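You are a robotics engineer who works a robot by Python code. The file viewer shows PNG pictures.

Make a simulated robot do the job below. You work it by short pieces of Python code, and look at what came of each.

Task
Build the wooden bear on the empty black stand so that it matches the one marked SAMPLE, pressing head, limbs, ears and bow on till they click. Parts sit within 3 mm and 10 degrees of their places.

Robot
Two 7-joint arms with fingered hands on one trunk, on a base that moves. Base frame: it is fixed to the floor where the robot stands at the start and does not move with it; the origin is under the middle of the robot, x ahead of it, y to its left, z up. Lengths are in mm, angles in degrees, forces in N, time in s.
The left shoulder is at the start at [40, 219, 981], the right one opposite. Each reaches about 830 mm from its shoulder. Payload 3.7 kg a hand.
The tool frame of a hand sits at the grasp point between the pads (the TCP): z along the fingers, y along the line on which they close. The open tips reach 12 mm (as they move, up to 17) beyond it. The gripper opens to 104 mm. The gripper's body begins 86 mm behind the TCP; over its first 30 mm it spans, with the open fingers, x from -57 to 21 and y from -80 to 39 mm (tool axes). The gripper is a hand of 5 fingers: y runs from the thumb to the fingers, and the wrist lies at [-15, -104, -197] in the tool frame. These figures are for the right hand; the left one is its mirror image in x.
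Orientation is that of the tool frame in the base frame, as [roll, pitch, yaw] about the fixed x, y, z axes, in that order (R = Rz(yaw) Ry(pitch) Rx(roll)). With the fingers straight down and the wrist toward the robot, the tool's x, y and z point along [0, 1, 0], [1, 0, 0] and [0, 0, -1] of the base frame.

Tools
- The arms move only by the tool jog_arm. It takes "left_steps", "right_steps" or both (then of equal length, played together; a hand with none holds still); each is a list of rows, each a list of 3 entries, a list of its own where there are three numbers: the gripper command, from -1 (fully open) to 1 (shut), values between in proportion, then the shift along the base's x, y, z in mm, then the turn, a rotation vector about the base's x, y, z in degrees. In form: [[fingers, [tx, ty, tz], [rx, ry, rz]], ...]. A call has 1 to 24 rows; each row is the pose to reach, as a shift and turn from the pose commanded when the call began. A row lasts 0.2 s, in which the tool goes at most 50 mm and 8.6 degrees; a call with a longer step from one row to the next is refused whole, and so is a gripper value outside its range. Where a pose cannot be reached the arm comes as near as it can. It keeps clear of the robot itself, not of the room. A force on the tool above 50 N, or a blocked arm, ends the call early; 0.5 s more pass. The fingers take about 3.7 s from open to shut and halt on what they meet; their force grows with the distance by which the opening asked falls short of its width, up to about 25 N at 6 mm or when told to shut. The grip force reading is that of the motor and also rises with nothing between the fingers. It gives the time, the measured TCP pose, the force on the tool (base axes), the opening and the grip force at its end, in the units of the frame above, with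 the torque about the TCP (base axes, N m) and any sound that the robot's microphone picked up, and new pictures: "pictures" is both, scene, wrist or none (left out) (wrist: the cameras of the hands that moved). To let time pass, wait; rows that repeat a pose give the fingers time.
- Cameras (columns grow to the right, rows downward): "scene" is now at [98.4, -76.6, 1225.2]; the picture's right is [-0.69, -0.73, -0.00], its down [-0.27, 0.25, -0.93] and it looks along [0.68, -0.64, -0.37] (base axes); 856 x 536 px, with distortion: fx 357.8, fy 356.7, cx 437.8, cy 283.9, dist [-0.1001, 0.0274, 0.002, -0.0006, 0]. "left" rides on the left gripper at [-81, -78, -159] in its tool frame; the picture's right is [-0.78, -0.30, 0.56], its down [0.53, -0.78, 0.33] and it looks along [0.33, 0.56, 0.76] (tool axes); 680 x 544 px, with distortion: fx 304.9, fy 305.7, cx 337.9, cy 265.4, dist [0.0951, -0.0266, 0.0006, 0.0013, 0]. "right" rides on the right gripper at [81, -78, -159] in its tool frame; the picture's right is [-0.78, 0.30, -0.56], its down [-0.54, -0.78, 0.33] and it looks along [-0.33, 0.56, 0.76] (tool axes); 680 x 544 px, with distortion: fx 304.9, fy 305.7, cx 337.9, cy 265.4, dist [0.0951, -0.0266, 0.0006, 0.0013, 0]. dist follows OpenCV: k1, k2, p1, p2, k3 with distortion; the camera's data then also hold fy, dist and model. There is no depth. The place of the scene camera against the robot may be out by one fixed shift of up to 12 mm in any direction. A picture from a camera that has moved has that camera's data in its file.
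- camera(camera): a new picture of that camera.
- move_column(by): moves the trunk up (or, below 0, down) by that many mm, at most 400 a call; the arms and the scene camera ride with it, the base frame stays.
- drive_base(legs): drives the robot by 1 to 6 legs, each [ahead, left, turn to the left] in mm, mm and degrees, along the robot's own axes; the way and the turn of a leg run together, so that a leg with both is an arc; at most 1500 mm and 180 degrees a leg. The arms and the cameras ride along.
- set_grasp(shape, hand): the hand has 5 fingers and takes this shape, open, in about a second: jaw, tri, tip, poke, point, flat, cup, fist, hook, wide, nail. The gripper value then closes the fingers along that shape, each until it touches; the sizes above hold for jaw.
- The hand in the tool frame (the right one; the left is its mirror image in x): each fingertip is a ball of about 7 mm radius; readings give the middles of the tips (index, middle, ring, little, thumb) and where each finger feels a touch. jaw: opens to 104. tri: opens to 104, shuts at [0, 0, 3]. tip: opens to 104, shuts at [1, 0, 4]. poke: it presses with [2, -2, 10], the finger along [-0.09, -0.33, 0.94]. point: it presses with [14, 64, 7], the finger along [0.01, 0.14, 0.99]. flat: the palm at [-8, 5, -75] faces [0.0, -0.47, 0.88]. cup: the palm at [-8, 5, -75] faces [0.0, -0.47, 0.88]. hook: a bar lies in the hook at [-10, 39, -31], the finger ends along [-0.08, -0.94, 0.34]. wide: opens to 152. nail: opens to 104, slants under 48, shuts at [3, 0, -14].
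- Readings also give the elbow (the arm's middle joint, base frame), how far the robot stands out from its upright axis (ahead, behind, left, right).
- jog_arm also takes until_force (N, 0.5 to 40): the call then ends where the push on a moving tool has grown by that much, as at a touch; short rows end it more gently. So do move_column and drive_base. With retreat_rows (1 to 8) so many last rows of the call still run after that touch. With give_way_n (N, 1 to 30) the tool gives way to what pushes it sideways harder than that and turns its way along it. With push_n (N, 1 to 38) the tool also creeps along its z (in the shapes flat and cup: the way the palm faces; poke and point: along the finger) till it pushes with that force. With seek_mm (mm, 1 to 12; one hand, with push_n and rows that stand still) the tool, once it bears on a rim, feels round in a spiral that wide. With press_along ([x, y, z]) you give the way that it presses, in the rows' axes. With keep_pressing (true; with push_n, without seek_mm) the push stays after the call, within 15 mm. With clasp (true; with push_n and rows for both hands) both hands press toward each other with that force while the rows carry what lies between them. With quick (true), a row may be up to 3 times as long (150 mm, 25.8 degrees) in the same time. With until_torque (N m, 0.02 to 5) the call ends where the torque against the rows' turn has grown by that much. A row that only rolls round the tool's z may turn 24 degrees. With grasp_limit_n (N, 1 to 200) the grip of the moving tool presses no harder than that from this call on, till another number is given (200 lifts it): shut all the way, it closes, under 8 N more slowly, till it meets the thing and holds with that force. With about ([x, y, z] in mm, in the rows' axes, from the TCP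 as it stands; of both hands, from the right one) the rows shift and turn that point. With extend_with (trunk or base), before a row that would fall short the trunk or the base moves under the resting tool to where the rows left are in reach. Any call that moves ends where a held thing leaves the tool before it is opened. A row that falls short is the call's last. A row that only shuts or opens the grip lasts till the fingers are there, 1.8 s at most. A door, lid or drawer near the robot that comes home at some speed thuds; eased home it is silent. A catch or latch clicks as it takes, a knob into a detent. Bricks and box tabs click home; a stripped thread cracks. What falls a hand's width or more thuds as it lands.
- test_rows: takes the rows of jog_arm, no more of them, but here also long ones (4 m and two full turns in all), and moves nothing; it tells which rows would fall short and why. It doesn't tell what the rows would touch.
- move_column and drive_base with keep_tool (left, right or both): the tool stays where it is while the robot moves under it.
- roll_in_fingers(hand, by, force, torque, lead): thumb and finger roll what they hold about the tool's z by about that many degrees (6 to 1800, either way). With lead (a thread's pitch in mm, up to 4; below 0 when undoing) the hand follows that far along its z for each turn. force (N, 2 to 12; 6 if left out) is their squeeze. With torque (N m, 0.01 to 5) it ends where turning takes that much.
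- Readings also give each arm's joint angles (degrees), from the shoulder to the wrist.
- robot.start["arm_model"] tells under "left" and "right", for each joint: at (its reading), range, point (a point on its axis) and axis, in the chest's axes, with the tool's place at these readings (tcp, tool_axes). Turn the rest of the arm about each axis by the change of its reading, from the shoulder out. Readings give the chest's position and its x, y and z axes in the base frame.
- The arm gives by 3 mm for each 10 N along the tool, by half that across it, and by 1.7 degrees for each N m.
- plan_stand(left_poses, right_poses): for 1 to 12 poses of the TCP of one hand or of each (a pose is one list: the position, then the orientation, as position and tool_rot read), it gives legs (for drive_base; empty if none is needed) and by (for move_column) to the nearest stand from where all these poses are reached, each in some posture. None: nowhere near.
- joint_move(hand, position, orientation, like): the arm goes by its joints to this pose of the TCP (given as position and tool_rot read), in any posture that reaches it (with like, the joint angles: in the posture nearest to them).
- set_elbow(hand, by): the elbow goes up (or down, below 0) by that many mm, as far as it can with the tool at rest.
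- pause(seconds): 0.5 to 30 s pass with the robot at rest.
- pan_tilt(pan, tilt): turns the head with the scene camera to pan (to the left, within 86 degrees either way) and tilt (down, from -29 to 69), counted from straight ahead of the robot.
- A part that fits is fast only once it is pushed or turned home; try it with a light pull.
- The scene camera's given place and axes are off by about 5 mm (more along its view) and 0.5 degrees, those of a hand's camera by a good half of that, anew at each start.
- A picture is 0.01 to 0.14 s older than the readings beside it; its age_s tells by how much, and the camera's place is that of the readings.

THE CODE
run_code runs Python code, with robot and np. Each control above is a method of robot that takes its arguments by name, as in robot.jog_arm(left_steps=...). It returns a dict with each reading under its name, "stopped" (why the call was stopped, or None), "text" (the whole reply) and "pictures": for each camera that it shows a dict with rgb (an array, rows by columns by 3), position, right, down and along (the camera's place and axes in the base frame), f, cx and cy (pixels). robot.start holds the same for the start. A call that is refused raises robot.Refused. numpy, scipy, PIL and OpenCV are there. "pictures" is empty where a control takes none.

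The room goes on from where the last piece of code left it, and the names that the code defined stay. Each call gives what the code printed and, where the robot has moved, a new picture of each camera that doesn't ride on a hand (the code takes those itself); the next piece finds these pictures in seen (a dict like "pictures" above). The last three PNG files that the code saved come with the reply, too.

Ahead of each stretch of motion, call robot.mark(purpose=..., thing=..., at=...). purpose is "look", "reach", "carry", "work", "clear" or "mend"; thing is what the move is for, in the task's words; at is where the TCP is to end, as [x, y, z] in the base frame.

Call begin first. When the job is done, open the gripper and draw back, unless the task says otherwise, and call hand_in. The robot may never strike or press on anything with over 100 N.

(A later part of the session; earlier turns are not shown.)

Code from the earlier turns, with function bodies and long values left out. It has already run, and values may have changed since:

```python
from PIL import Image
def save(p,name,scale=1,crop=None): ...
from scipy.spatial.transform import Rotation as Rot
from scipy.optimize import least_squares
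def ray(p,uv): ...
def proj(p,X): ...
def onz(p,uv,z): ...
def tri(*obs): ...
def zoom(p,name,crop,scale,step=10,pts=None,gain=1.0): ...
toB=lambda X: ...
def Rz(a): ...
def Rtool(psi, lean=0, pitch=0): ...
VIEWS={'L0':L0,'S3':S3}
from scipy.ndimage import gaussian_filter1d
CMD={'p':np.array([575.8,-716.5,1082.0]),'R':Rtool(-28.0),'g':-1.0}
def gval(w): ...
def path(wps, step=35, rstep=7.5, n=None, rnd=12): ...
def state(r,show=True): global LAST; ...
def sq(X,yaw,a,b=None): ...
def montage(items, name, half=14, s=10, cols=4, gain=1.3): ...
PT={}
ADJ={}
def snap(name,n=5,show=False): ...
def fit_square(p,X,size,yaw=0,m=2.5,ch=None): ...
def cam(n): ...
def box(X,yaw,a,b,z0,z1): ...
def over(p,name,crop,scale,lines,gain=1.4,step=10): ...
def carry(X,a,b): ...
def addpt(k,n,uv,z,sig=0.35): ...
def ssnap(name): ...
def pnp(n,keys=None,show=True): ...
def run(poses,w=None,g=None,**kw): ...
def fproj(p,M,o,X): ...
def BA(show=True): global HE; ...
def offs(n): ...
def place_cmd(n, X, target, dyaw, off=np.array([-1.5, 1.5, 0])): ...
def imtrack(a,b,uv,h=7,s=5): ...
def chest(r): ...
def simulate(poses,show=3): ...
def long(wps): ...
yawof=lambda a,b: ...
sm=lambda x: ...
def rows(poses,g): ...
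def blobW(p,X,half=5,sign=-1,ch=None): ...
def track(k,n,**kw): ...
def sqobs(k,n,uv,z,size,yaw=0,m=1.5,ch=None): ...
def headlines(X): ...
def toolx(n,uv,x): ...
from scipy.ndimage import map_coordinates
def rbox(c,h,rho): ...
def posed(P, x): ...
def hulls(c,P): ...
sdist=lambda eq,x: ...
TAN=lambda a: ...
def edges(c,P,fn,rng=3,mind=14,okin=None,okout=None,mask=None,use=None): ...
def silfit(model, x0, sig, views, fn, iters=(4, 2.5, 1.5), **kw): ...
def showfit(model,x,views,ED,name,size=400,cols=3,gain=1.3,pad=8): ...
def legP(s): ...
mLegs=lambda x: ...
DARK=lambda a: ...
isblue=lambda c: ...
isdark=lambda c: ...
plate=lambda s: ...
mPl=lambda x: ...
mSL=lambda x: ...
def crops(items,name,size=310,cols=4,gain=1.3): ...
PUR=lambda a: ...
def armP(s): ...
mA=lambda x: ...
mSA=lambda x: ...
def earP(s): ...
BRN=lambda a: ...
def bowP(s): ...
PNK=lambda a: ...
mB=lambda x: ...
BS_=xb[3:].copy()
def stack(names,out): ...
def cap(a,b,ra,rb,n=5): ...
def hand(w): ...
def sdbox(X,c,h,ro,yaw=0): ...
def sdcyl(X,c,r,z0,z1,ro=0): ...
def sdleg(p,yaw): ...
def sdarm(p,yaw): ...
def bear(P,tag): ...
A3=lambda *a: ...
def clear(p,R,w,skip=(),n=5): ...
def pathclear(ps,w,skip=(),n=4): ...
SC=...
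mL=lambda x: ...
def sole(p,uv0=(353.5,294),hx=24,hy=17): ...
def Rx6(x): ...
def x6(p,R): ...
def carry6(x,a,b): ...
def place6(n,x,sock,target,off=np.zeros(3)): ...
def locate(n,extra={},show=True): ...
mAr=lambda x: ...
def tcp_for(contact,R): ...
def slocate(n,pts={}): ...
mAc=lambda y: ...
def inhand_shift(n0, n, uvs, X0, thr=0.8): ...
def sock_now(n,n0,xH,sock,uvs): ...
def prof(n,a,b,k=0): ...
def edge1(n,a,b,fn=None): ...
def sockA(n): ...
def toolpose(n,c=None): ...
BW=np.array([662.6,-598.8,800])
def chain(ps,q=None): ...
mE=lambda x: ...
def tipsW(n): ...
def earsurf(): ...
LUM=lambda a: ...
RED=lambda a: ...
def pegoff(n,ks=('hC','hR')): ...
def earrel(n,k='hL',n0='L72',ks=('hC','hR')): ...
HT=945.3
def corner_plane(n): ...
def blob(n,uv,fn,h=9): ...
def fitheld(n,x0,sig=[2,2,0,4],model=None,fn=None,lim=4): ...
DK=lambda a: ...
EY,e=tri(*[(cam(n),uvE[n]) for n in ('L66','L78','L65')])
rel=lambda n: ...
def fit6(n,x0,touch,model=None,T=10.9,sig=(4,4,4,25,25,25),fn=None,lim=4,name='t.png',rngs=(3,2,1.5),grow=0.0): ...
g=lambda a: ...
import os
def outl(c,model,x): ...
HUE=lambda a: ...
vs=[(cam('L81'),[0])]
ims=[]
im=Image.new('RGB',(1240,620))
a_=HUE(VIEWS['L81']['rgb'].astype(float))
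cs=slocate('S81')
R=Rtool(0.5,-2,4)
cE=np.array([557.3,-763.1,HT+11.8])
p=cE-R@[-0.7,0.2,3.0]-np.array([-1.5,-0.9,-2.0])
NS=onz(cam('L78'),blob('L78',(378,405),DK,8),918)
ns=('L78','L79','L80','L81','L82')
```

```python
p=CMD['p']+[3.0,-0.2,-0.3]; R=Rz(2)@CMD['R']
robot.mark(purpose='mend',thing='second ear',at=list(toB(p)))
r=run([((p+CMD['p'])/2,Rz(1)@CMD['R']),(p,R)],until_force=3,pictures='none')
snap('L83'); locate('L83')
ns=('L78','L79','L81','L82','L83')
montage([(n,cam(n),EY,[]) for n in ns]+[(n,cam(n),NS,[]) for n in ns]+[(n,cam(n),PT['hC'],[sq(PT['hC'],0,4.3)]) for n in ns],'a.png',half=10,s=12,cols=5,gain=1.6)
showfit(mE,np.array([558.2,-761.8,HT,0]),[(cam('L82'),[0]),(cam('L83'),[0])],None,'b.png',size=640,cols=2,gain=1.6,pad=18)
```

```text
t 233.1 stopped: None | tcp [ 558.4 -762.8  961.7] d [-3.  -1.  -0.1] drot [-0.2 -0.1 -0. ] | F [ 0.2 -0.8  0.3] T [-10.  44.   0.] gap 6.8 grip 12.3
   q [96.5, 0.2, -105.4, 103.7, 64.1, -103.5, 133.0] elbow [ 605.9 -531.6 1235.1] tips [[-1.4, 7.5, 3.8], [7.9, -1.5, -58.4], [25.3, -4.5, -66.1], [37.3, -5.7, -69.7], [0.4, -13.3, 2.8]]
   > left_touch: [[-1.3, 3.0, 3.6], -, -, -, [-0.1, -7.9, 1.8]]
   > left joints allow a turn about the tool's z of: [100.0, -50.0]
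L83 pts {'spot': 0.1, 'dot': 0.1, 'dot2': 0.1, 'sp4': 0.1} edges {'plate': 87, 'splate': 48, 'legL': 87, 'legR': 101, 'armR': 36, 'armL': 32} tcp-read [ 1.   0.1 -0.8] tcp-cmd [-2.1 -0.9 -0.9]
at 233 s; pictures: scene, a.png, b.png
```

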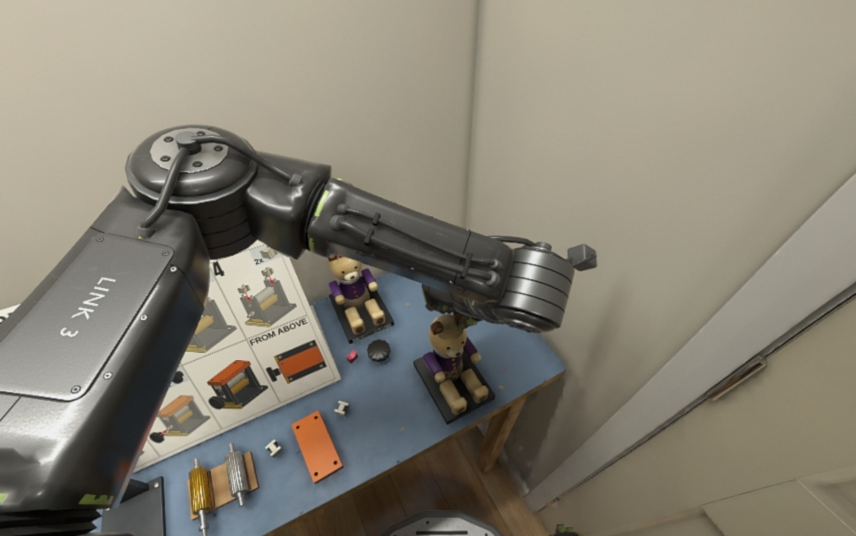

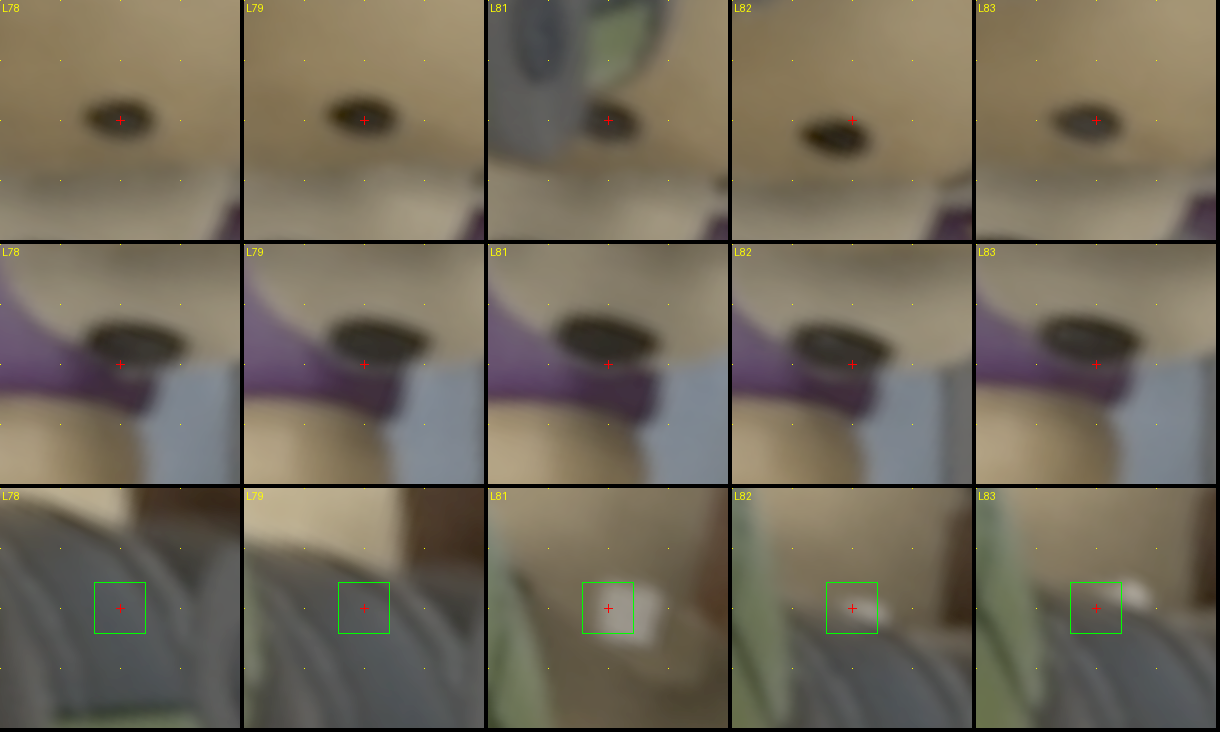

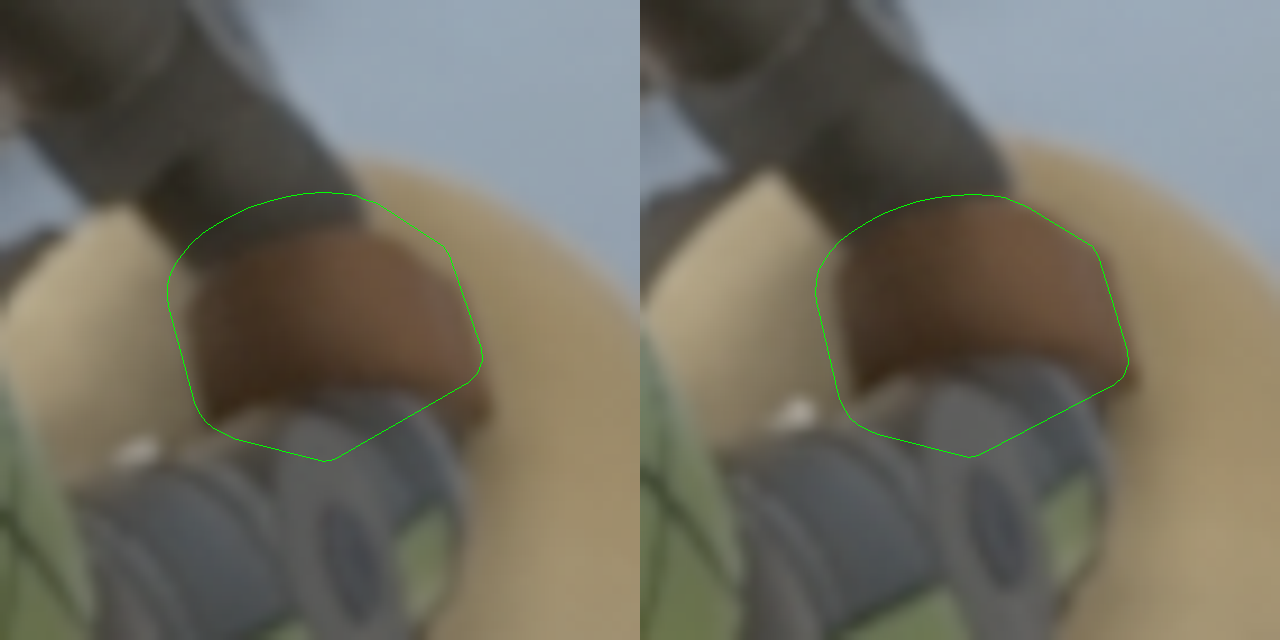

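```python
p=CMD['p']+[0.6,0.4,0]; R=CMD['R']
robot.mark(purpose='work',thing='second ear',at=list(toB(p-[0,0,4])))
r=run([(p+[0,0,-z],R) for z in (0.9,1.9,2.9,3.9,4.9)],until_force=4.5,pictures='none')
snap('L84'); locate('L84')
ns=('L78','L81','L82','L83','L84')
montage([(n,cam(n),EY,[]) for n in ns]+[(n,cam(n),NS,[]) for n in ns]+[(n,cam(n),PT['hC'],[sq(PT['hC'],0,4.3)]) for n in ns],'a.png',half=10,s=12,cols=5,gain=1.6)
showfit(mE,np.array([558.2,-761.8,HT,0]),[(cam('L83'),[0]),(cam('L84'),[0])],None,'b.png',size=640,cols=2,gain=1.6,pad=18)
```

```text
t 234.7 stopped: stopped in row 5 (left hand): the force on the tool changed by as much as was asked; the commanded pose now lies on the row's line, as far along as the tool got | tcp [ 560.4 -763.2  960.2] d [-1.1 -1.5 -1.4] drot [-0.2 -0.1 -0. ] | F [-1.7 -0.7  1.4] T [ 16.  68. -20.] gap 6.6 grip 12.4
   q [96.2, 0.3, -105.5, 103.5, 63.8, -103.4, 132.8] elbow [ 605.6 -532.5 1230.8] tips [[-1.4, 7.5, 3.8], [7.9, -1.5, -58.4], [25.3, -4.5, -66.1], [37.3, -5.7, -69.7], [0.4, -13.3, 2.8]]
   > left_touch: [[-0.7, 3.1, 3.9], -, -, -, [-0.1, -7.4, 2.6]]
   > left joints allow a turn about the tool's z of: [100.0, -50.0]
   > heard: snap
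   > stopped in row 5 (left hand): the force on the tool changed by as much as was asked; the commanded pose now lies on the row's line, as far along as the tool got
L84 pts {'spot': 0.1, 'dot': 0.1, 'dot2': 0.1, 'sp4': 0.1} edges {'plate': 78, 'splate': 48, 'legL': 82, 'legR': 102, 'armR': 33, 'armL': 33} tcp-read [ 0.1  0.4 -0.8] tcp-cmd [-1.  -1.1 -2.2]
at 235 s; pictures: scene, a.png, b.png
```

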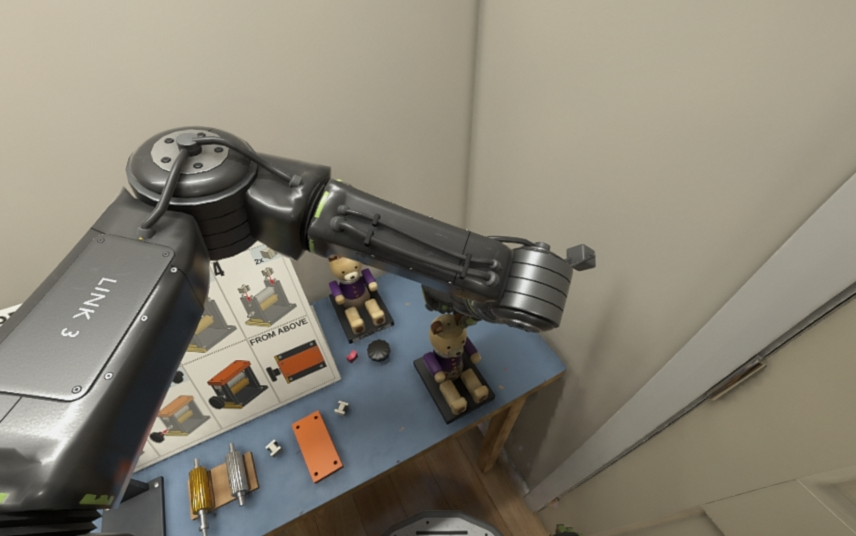

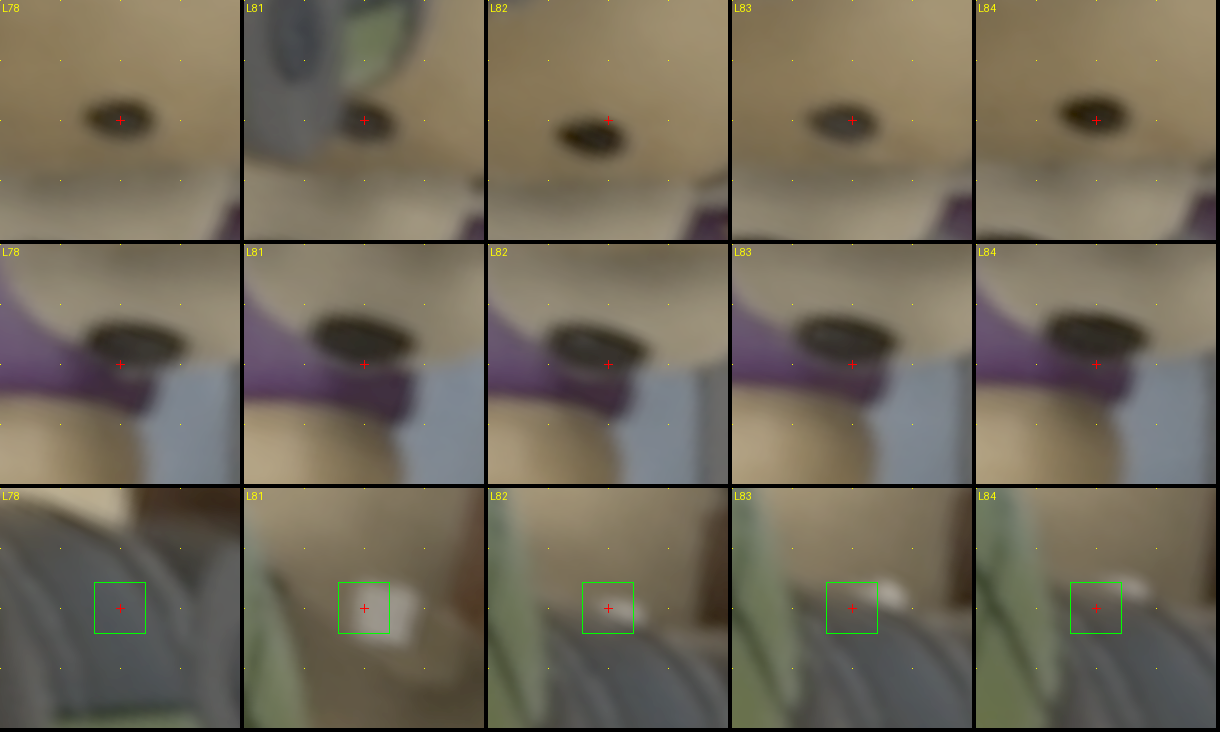

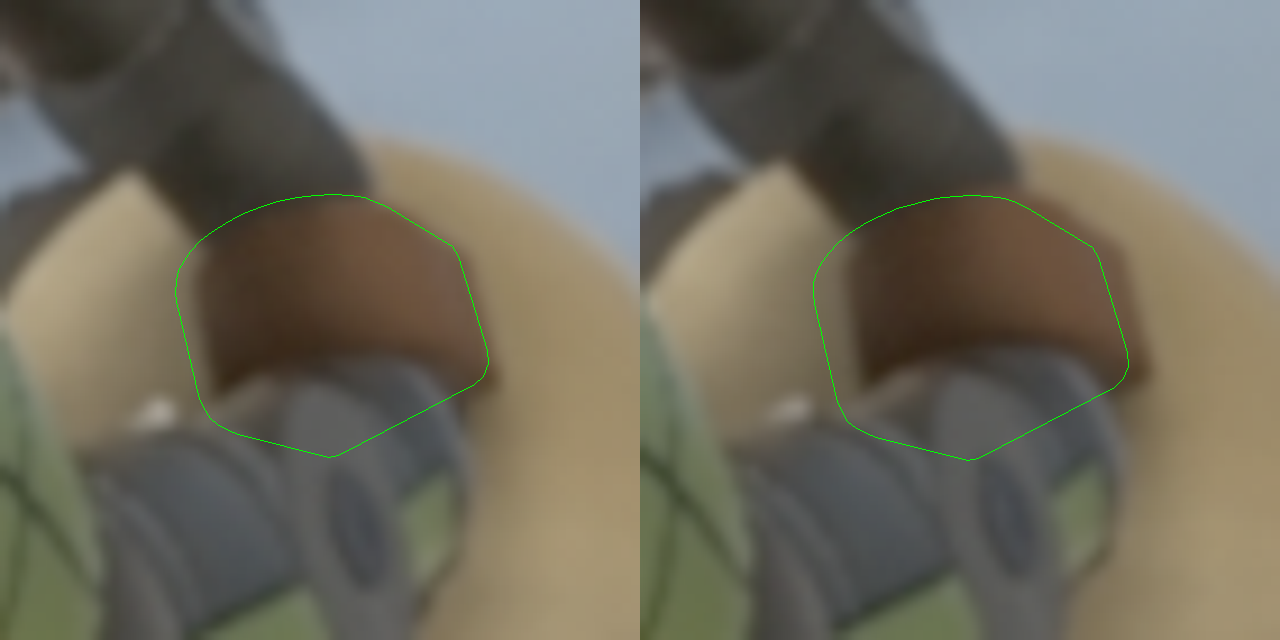

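```python
SC['earR']=lambda X:sdbox(X,[558.3,-763,HT+9.0],[5.5,8.8,9.4],3,0)
mB=lambda x:[posed(bowP(BS_),x)]
B0=onz(cam('L65'),(324/1.5,333/1.5),800); print('board foot',B0, onz(cam('L65'),(0,428/1.5),800))
print(tri((cam('L72'),(108/1.5,197/1.5)),(cam('L78'),(157/1.5,304/1.5)),(ADJ['S81'],(275,219))))
Lb=[np.array([[627,-560,800],[760,-560,1057.]]),np.array([[627,-560,800],[627,-460,800.]])]
Lb=[np.linspace(l[0],l[1],15) for l in Lb]
ims=[]
for n in ('L65','L69','L72','L66'):
    over(cam(n),'t.png',(0,0,340,340),1.8,Lb,gain=1.2,step=50); ims.append(Image.open('t.png').copy())
im=Image.new('RGB',(1224,1224)); [im.paste(q,(612*(i%2),612*(i//2))) for i,q in enumerate(ims)]; im.save('a.png'); os.remove('t.png')
cand=[]
for n in ADJ:
    if not n.startswith('L'): continue
    c=cam(n); X=BW+[0,0,9]
    if (X-c['position'])@c['along']<0.6*np.linalg.norm(X-c['position']): continue
    uv=proj(c,X)[0].astype(int)
    if 15<uv[0]<660 and 15<uv[1]<525:
        w=c['rgb'][uv[1]-3:uv[1]+4,uv[0]-3:uv[0]+4].astype(float)
        if (w[...,0]-w[...,1]).min()>25: cand.append((round(float(np.linalg.norm(X-c['position']))),n,c['position'].round().tolist()))
print(sorted(cand))
```

```text
board foot [ 650.1 -558.4  800. ] [ 632.4 -379.5  800. ]
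(array([ 776.5, -567.5, 1064.4]), [0.1, 0.5, 0.7])
[(288, 'L65', [449.0, -662.0, 993.0]), (289, 'L64', [449.0, -663.0, 992.0]), (322, 'L8', [449.0, -734.0, 1009.0]), (336, 'L53', [342.0, -635.0, 901.0]), (340, 'L31', [451.0, -730.0, 1040.0]), (341, 'L52', [339.0, -635.0, 911.0]), (345, 'L30', [452.0, -730.0, 1048.0]), (346, 'L29', [452.0, -730.0, 1050.0]), (360, 'L28', [452.0, -731.0, 1069.0]), (372, 'L7', [450.0, -733.0, 1083.0]), (385, 'L5', [472.0, -751.0, 1107.0]), (386, 'L6', [449.0, -733.0, 1101.0])]
at 235 s; pictures: a.png
```

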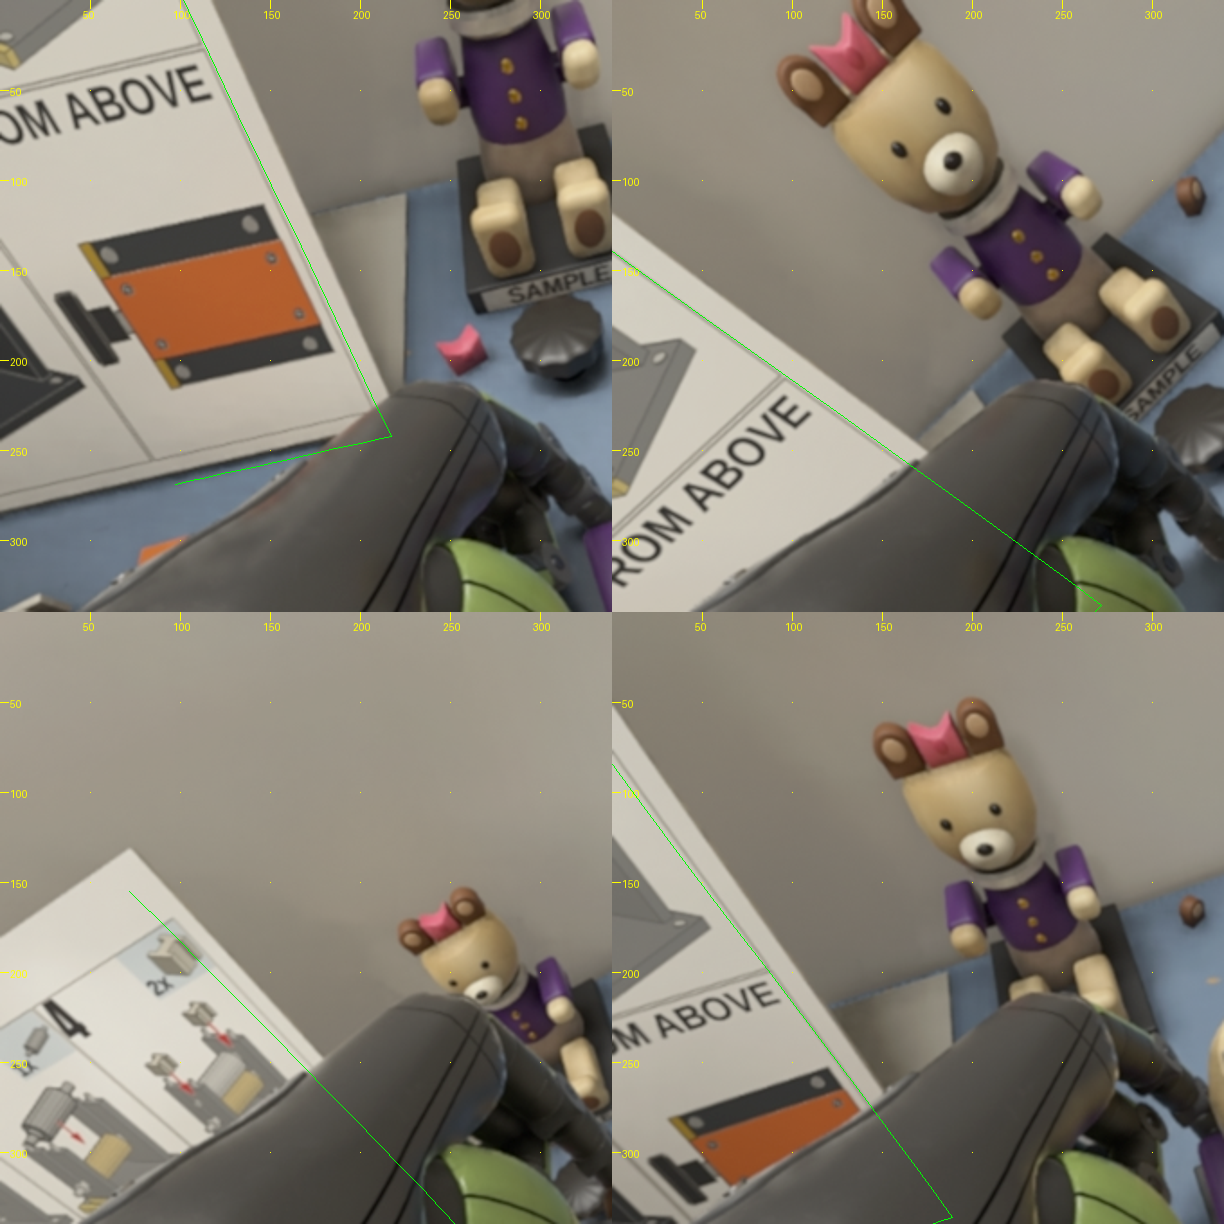

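```python
nb=np.array([-(1064.4-803),0,776.5-630]); nb/=np.linalg.norm(nb)
def sdboard(X):
    a=(X-[630,0,803])@nb; b=-568-X[:,1]
    return np.where((a>0)&(b>0),np.hypot(a,b),np.maximum(a,b))
SC['board']=sdboard
vs=[(cam(n),[0]) for n in ('L65','L64','L8','L53','L31','L28','L5')]
mB2=lambda x:[posed(bowP(x[4:]),x[:4])]
x,ED=silfit(mB2,np.r_[BW,26,BS_],[2,2,0,8,0.6,0.6,0.8,1],vs,PNK,iters=(3,2)); print(x)
showfit(mB2,x,vs+[(cam('L75'),[0])],None,'a.png',size=310,cols=4,gain=1.4)
xb=x.copy()
for lean in (-5,-10,-15,-20):
  for pitch in (2,):
    R1=Rtool(xb[3]+2,lean,pitch); R2=Rtool(2,lean,pitch)
    a=tcp_for(xb[:3]+[0,0,10],R1); b=tcp_for(PT['hC']+[0,0,10+16],R2); b0=tcp_for(np.r_[PT['hC'][:2],HT+10],R2)
    ps=path([(CMD['p']+[0,0,30],None),(a+[-15,-25,90],R1),(a,R1),(a+[-15,-25,90],R1),(b+[30,40,10],R2),(b,R2)])
    o=chain(ps); i=np.argmin([np.linalg.norm(p-a) for p,_ in ps])
    print(lean,pitch,'maxe',round(max(e for _,e,_ in o),1),o[i][0].round(0),o[-1][0].round(0),[c for c in clear(a,R1,26,('bow',),8) if c[2] not in('table','bow')][:4],clear(b0,R2,7,(),4))
```

```text
n 311 median|res| px 0.28
[ 662.3 -599.1  800.    25.6    9.    18.4   17.1   10.8]
-5 2 maxe 0.0 [  84.   22. -118.  104.   56.  -97.  144.] [  99.    3. -103.  106.   69. -105.  130.] [(-6.8, 'curl', 'board'), (-2.0, 'palm', 'board'), (2.1, 'thumb', 'knob'), (9.1, 'ttip', 'knob')] [(-1.5, 'ttip', 'head'), (-0.8, 'itip', 'head'), (6.4, 'ttip', 'earL'), (6.9, 'ttip', 'earR')]
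-10 2 maxe 0.0 [  84.   20. -117.  100.   60.  -98.  139.] [  99.    0. -103.  102.   71. -107.  126.] [(-2.9, 'curl', 'board'), (-0.2, 'thumb', 'knob'), (4.4, 'palm', 'board'), (8.4, 'index', 's_plate')] [(-1.4, 'ttip', 'head'), (-0.9, 'itip', 'head'), (6.4, 'ttip', 'earL'), (6.8, 'ttip', 'earR')]
-15 2 maxe 0.0 [  84.   18. -117.   95.   64. -100.  135.] [  98.   -2. -104.   98.   74. -110.  122.] [(-2.5, 'thumb', 'knob'), (1.2, 'curl', 'board'), (7.4, 'index', 's_plate'), (7.4, 'itip', 's_plate')] [(-1.4, 'ttip', 'head'), (-0.9, 'itip', 'head'), (6.5, 'ttip', 'earL'), (6.8, 'ttip', 'earR')]
-20 2 maxe 0.0 [  83.   15. -117.   90.   67. -102.  130.] [  98.   -5. -105.   93.   75. -112.  118.] [(-4.8, 'thumb', 'knob'), (2.9, 'curl', 'board'), (6.3, 'index', 's_plate'), (6.3, 'itip', 's_plate')] [(-1.4, 'ttip', 'head'), (-1.0, 'itip', 'head'), (6.5, 'ttip', 'earL'), (6.6, 'ttip', 'earR')]
at 235 s; pictures: a.png
```

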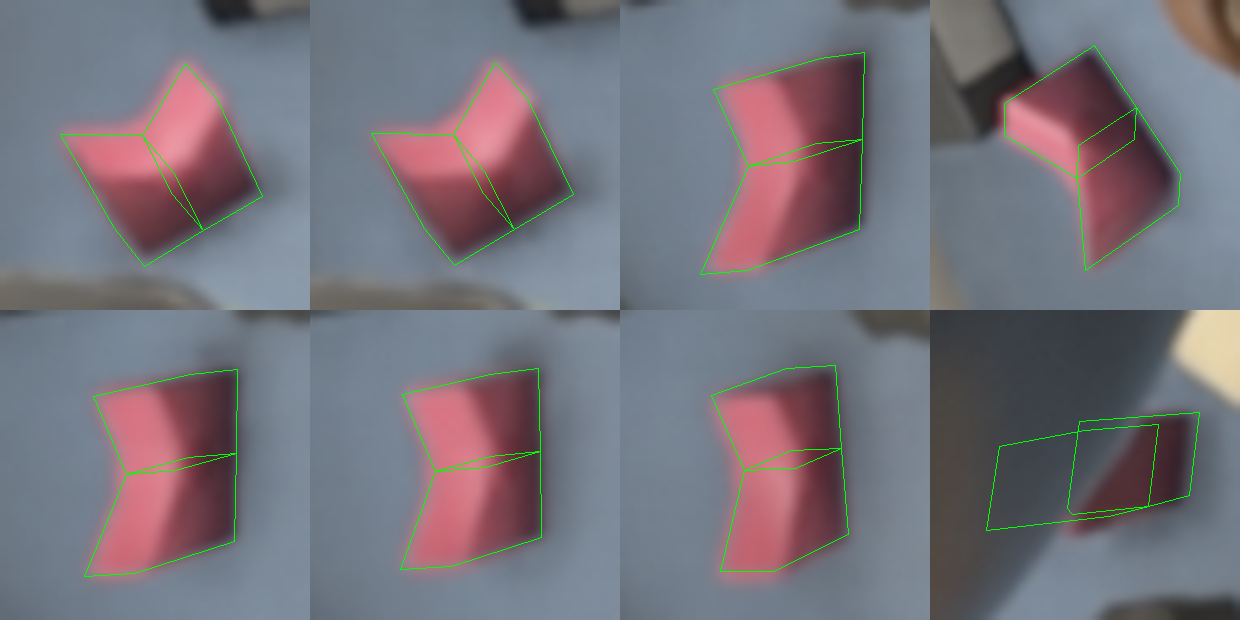

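```python
print([ (z,SC['knob'](np.array([[640,-610,z]]))[0].round(1)) for z in (805,820,830,840,850,860)])
def knobP(x):
    u,v,r,z0,z1,rt,z2=x; a_=np.linspace(0,2*np.pi,25)[:-1]
    return [[np.array([[u+rr*np.cos(t),v+rr*np.sin(t),z] for rr,z in((r,z0),(r,z1),(rt,z2)) for t in a_])]]
vs=[(cam(n),[0]) for n in ('L65','L69','L70','L53','L8','L75','L76','L5')]
crops([(n,[640,-650,815],34) for n in ('L65','L69','L70','L53','L8','L75','L76','L5')],'a.png',gain=1.7)
BLU=lambda a:-(a[...,2]-a[...,0])*2
xk,ED=silfit(knobP,[640,-650,19,812,822,8,827],[3,3,3,6,6,5,6],vs[:6]+vs[7:],BLU,iters=(8,5,3),okout=lambda c:c[2]-c[0]>10); print(xk)
showfit(knobP,xk,vs,None,'b.png',size=310,cols=4,gain=1.7)
# board edge
rows_=[]
for n in ('L65','L69','L70','L66','L72','L78','L82','L8','L5','L53','L57'):
    c=cam(n); G=LUM(c['rgb'].astype(float))
    for z in (820,840,860,880,900,920):
        X=np.array([630+(z-803)*0.56,-566,z]); e=np.array([0.489,0,0.872]); d=X-c['position']; nn=np.cross(d,e); nn/=np.linalg.norm(nn); nn*=np.sign(nn[1]); t_=np.linspace(-12,12,97); uv=proj(c,X+t_[:,None]*nn)
        if d@c['along']<0.55*np.linalg.norm(d) or uv.min()<2 or uv[:,0].max()>677 or uv[:,1].max()>541: continue
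        pr=map_coordinates(G,[uv[:,1],uv[:,0]],order=1); dd=gaussian_filter1d(pr,3,order=1); i=dd.argmax()
        if pr.min()>75 and dd[i]>1.5 and 5<i<91: rows_.append((n,z,nn,t_[i]))
print([(n,z,round(float(nn@nb),2),round(float(t),1)) for n,z,nn,t in rows_])
A=np.array([[nn[1],nn@nb] for _,_,nn,_ in rows_]); b=np.array([r_[3] for r_ in rows_]); print('dv,dnormal',least_squares(lambda x:A@x-b,[0,0],loss='soft_l1',f_scale=0.5).x)
```

```text
[(805, np.float64(18.0)), (820, np.float64(18.0)), (830, np.float64(18.0)), (840, np.float64(19.5)), (850, np.float64(24.7)), (860, np.float64(32.0))]
n 438 median|res| px 0.5
[ 644.4 -647.4   20.6  800.3  824.3    8.   827. ]
[('L65', 840, 0.36, -0.2), ('L65', 860, 0.36, -0.2), ('L65', 900, 0.36, 0.0), ('L65', 920, 0.36, 0.0), ('L69', 900, 0.29, -0.2), ('L69', 920, 0.29, -0.2), ('L70', 880, 0.3, -0.2), ('L70', 900, 0.3, -0.2), ('L70', 920, 0.3, -0.2), ('L66', 920, 0.47, -0.8)]
dv,dnormal [ 0.4 -1.8]
at 235 s; pictures: a.png, b.png
```

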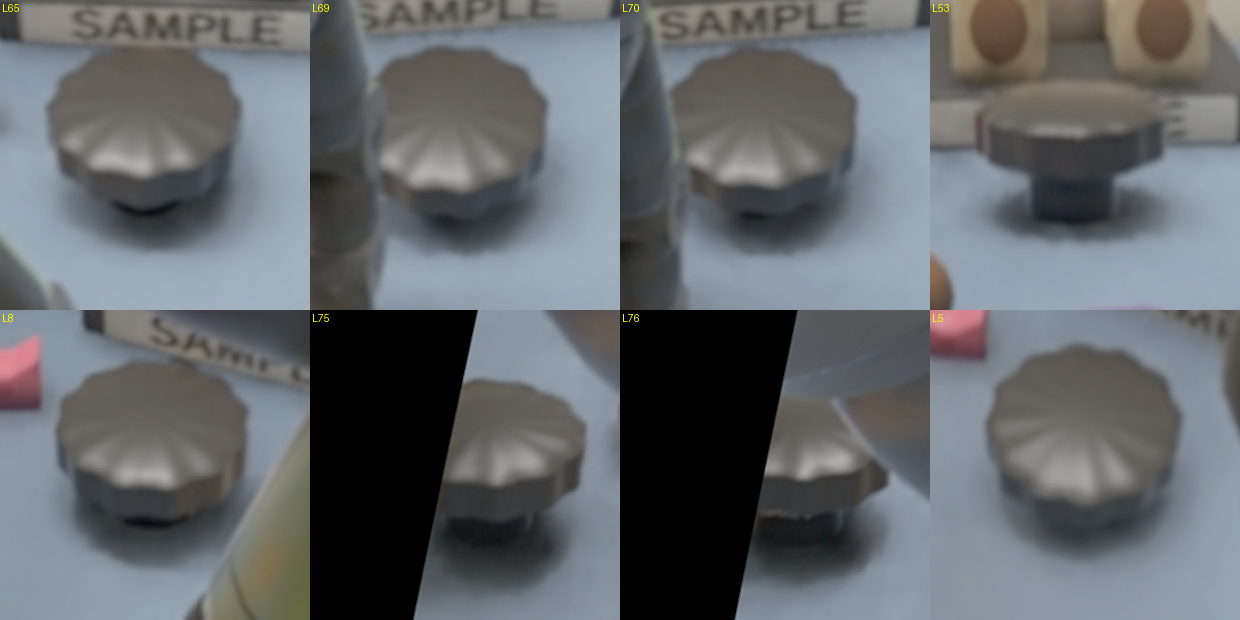

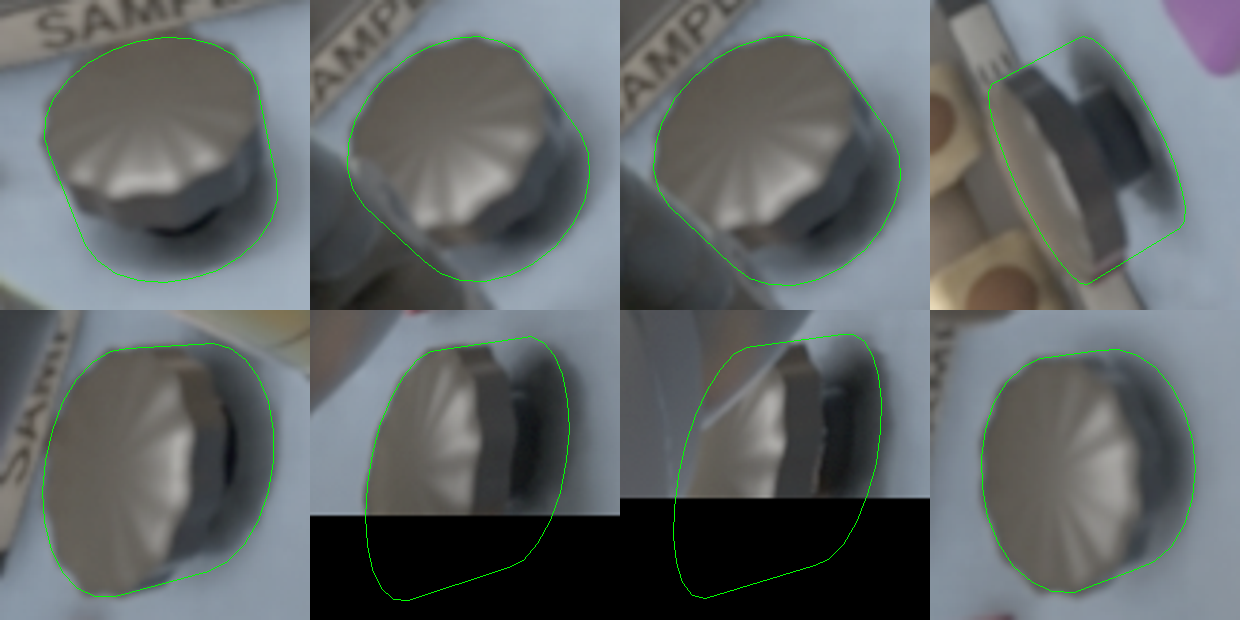

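```python
def sdboard(X):
    a=(X-[630,0,803])@nb+0.8; b=-566.3-X[:,1]
    return np.where((a>0)&(b>0),np.hypot(a,b),np.maximum(a,b))
def sdknob(X):
    q=np.stack([np.hypot(X[:,0]-644.2,X[:,1]+647.4)-20.9,abs(X[:,2]-819)-5.5],1); return np.linalg.norm(np.maximum(q,0),axis=1)+np.minimum(q.max(1),0)
SC['board']=sdboard; SC['knob']=sdknob
for psi in (24,27.5):
 for lean in (-12,-16,-20,-24):
  for pitch in (0,4):
    R1=Rtool(psi,lean,pitch); a=tcp_for(xb[:3]+[0,0,10.8],R1)
    print(psi,lean,pitch,[c for c in clear(a,R1,22,('bow',),10) if c[2] not in('table','bow')][:4])
# overlay of the hand model on a scene picture and a hand picture
def handlines(n,w,c):
    p,R=toolpose(n); out=[]
    for k,S in hand(w).items():
        if k in('wrist','cam','palm'): continue
        for s_ in S:
            X=R@s_[:3]+p; d=X-c['position']; d/=np.linalg.norm(d); e1=np.cross(d,[0,0,1]); e1/=np.linalg.norm(e1); e2=np.cross(d,e1)
            out.append(np.array([X+s_[3]*(np.cos(t)*e1+np.sin(t)*e2) for t in np.linspace(0,2*np.pi,17)]))
    return out
over(cam('L75'),'a.png',(220,200,400,430),4,handlines('L75',27,cam('L75')),gain=2.0,step=50)
zoom(cam('L75'),'b.png',(220,200,400,430),4,step=50,gain=2.2)
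```

```text
24 -12 0 [(-0.8, 'curl', 'board'), (3.8, 'thumb', 'knob'), (6.3, 'index', 's_plate'), (6.3, 'itip', 's_plate')]
24 -12 4 [(1.9, 'curl', 'board'), (2.6, 'thumb', 'knob'), (7.3, 'index', 's_plate'), (7.3, 'itip', 's_plate')]
24 -16 0 [(-0.1, 'curl', 'board'), (2.4, 'thumb', 'knob'), (5.5, 'index', 's_plate'), (5.5, 'itip', 's_plate')]
24 -16 4 [(1.1, 'thumb', 'knob'), (3.9, 'curl', 'board'), (6.5, 'index', 's_plate'), (6.5, 'itip', 's_plate')]
24 -20 0 [(0.9, 'thumb', 'knob'), (2.0, 'curl', 'board'), (4.6, 'index', 's_plate'), (4.6, 'itip', 's_plate')]
24 -20 4 [(-0.4, 'thumb', 'knob'), (-0.2, 'wrist', 'earL'), (5.7, 'index', 's_plate'), (5.7, 'itip', 's_plate')]
24 -24 0 [(-0.5, 'thumb', 'knob'), (2.7, 'index', 's_legL'), (3.8, 'index', 's_plate'), (3.8, 'itip', 's_plate')]
24 -24 4 [(-5.1, 'wrist', 'earL'), (-1.9, 'thumb', 'knob'), (3.0, 'index', 's_legL'), (4.6, 'wrist', 'head')]
27.5 -12 0 [(-0.3, 'curl', 'board'), (2.3, 'thumb', 'knob'), (7.3, 'palm', 'board'), (7.8, 'index', 's_plate')]
27.5 -12 4 [(0.9, 'thumb', 'knob'), (1.5, 'curl', 'board'), (7.6, 'ttip', 'knob'), (8.6, 'index', 's_plate')]
27.5 -16 0 [(1.0, 'thumb', 'knob'), (1.3, 'curl', 'board'), (6.9, 'index', 's_plate'), (6.9, 'itip', 's_plate')]
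27.5 -16 4 [(-0.5, 'thumb', 'knob'), (4.3, 'curl', 'board'), (5.9, 'wrist', 'earL'), (7.1, 'ttip', 'knob')]
27.5 -20 0 [(-0.4, 'thumb', 'knob'), (2.9, 'curl', 'board'), (6.1, 'index', 's_plate'), (6.1, 'itip', 's_plate')]
27.5 -20 4 [(-1.9, 'thumb', 'knob'), (0.5, 'wrist', 'earL'), (6.7, 'ttip', 'knob'), (6.8, 'curl', 'board')]
27.5 -24 0 [(-1.7, 'thumb', 'knob'), (5.1, 'index', 's_legL'), (5.3, 'index', 's_plate'), (5.3, 'itip', 's_plate')]
27.5 -24 4 [(-3.4, 'thumb', 'knob'), (-1.6, 'wrist', 'earL'), (4.9, 'wrist', 'head'), (5.0, 'index', 's_legL')]
at 235 s; pictures: a.png, b.png
```

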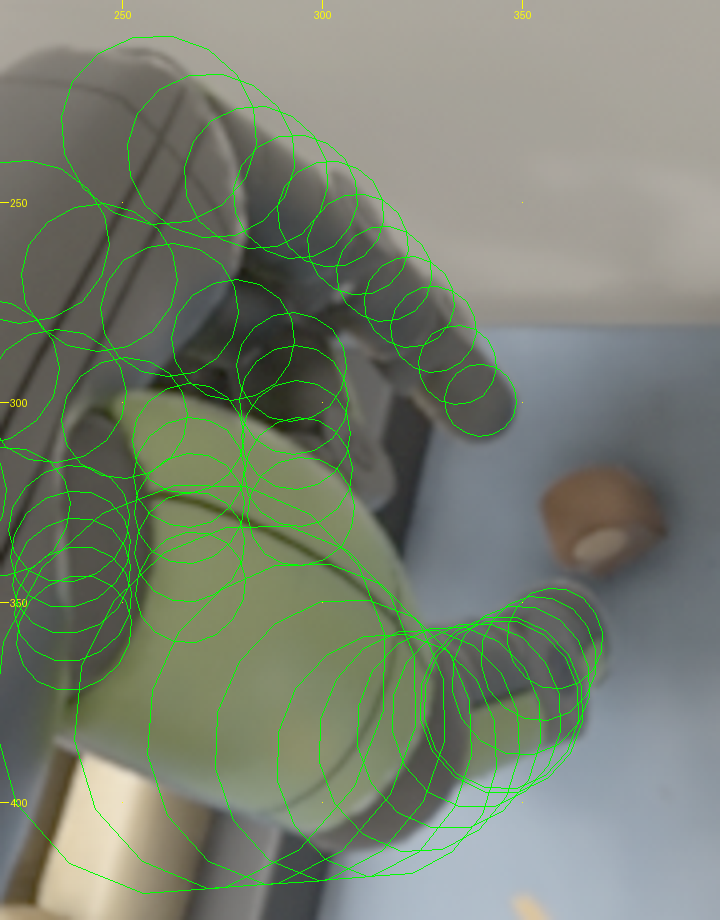

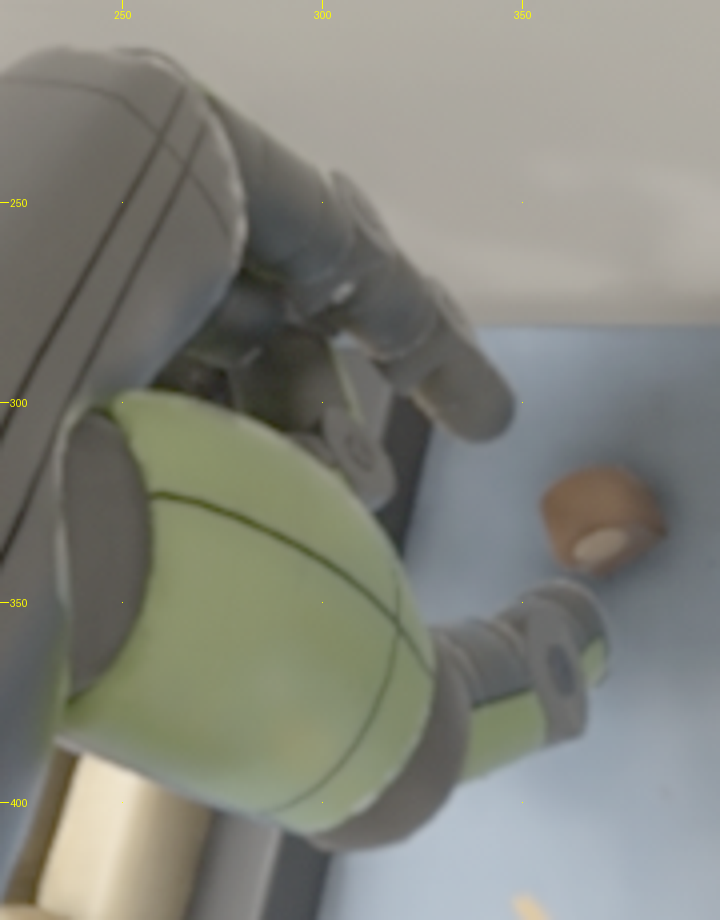

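```python
def intool(n,uv,x):
    p,R=toolpose(n); o,v=ray(cam(n),uv); o=R.T@(o-p); v=R.T@v; return o+v*(x-o[0])/v[0]
for b in (-8,-9,-10): print(b,'IP',intool('L75',(360,368),b),'top',intool('L75',(353,352),b),'bot',intool('L75',(364,384),b))
print('outer edge',[intool('L75',uv,-1) for uv in ((336,395),(345,391),(356,386),(365,383),(367,373),(372,363),(369,351),(360,344))])
print('middle DIP',[intool('L75',(310,313),b) for b in (0,1,2)], 'PIP?',intool('L75',(297,284),1))
print('index DIP',intool('L75',(333,278),-10),'PIP',intool('L75',(309,251),-13))
ims=[]
for n in ('L75','L70','L76','L71'):
    zoom(cam(n),'t.png',(280,270,390,410),4.3,step=20,gain=2.2); ims.append(Image.open('t.png').copy())
im=Image.new('RGB',(946,1204)); [im.paste(q,(473*(i%2),602*(i//2))) for i,q in enumerate(ims)]; im.save('a.png'); os.remove('t.png')
zoom(ADJ['S81'],'b.png',(410,220,620,370),5.5,step=20,gain=1.8)
```

```text
-8 IP [ -8.  -31.5 -14.8] top [ -8.  -23.  -16.5] bot [ -8.  -39.6 -16.4]
-9 IP [ -9.  -32.1 -16.9] top [ -9.  -23.8 -18.5] bot [ -9.  -40.1 -18.4]
-10 IP [-10.  -32.7 -18.9] top [-10.  -24.5 -20.5] bot [-10.  -40.6 -20.4]
outer edge [array([ -1. , -42.5, -33. ]), array([ -1. , -40.5, -24.2]), array([ -1. , -37.6, -11.9]), array([ -1. , -35.5,  -0.9]), array([ -1. , -29.5,   5.8]), array([ -1. , -22.4,  17.4]), array([ -1. , -14.3,  19.6]), array([ -1. , -11. ,  10.3])]
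middle DIP [array([  0. ,   0.6, -34.2]), array([  1. ,   1.5, -32.7]), array([  2. ,   2.5, -31.1])] PIP? [  1.   19.1 -37.6]
index DIP [-10.   25.4 -13.5] PIP [-13.   33.5 -38. ]
at 235 s; pictures: a.png, b.png
```

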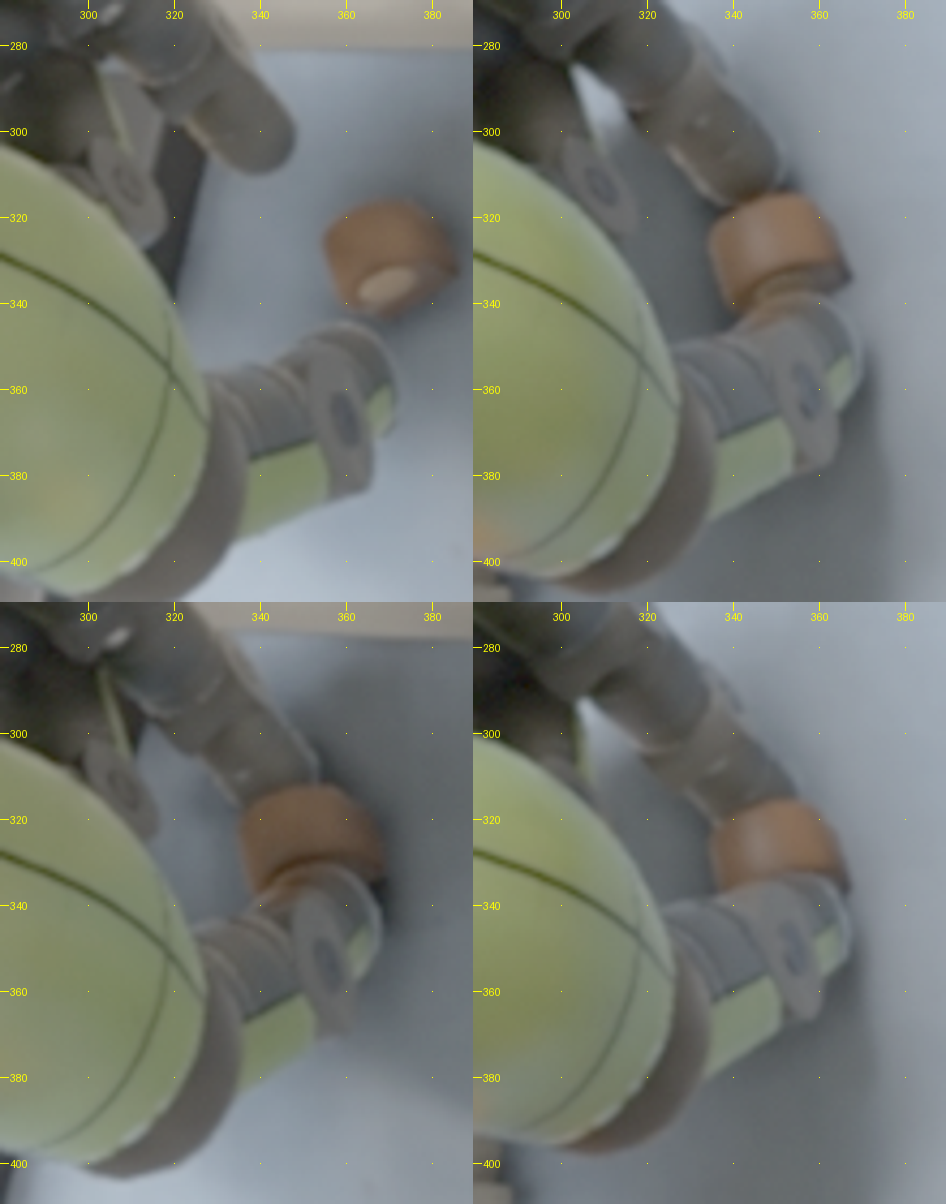

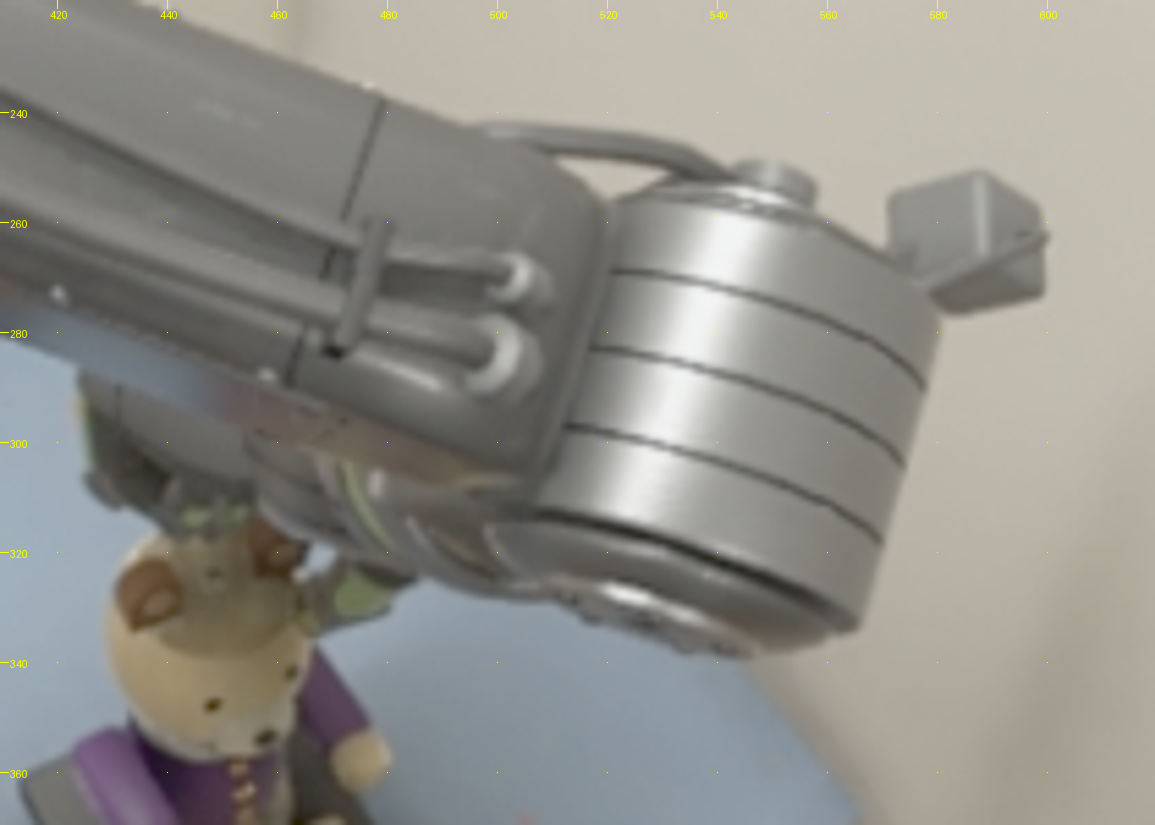

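```python
AM=robot.start['arm_model']['left']
def frames(q,r=None):
    c,Rh=chest(r or LAST); M=np.eye(3); t=np.zeros(3); P=[];A=[]
    for i in range(7):
        pt=M@np.array(AM['point'][i])+t; ax=M@np.array(AM['axis'][i]); P.append(Rh@pt+c); A.append(Rh@ax)
        D=Rot.from_rotvec(ax/np.linalg.norm(ax)*np.radians(q[i]-AM['at'][i])).as_matrix(); M=D@M; t=D@(t-pt)+pt
    return np.array(P),np.array(A)
def ring(X,ax,r,n=24):
    e1=np.cross(ax,[0.1,0.2,1]); e1/=np.linalg.norm(e1); e2=np.cross(ax,e1); return np.array([X+r*(np.cos(t)*e1+np.sin(t)*e2) for t in np.linspace(0,2*np.pi,n+1)])
def wristrings(q,r=None):
    P,A=frames(q,r); d=(P[6]-P[5])/np.linalg.norm(P[6]-P[5]); f=(P[4]-P[5])/np.linalg.norm(P[4]-P[5])
    return [ring(P[5]+s*A[5],A[5],rr) for s,rr in((-42,20),(-34,33),(0,33),(34,33),(42,20))]+[ring(P[5]+s*d,d,rr) for s,rr in((40,33),(70,33),(100,30))]+[ring(P[5]+s*f,f,40) for s in(50,120)]
P,A=frames(LAST['left_joint angles']); print(P[5],toolpose('L84')[0]+toolpose('L84')[1]@[15,-104,-197], A[6]@toolpose('L84')[1])
ssnap('S84'); cs=slocate('S84')
over(cs,'a.png',(360,180,620,370),4.6,wristrings(LAST['left_joint angles'])+[ring(toolpose('L84')[0]+toolpose('L84')[1]@[-85,-85,-168],cs['along'],21)],gain=1.6,step=20)
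```

```text
[ 443.  -758.8 1150.3] [ 442.2 -758.9 1148.7] [-0.  -0.6 -0.8]
scene shift [0.2 0.5]
at 235 s; pictures: a.png
```

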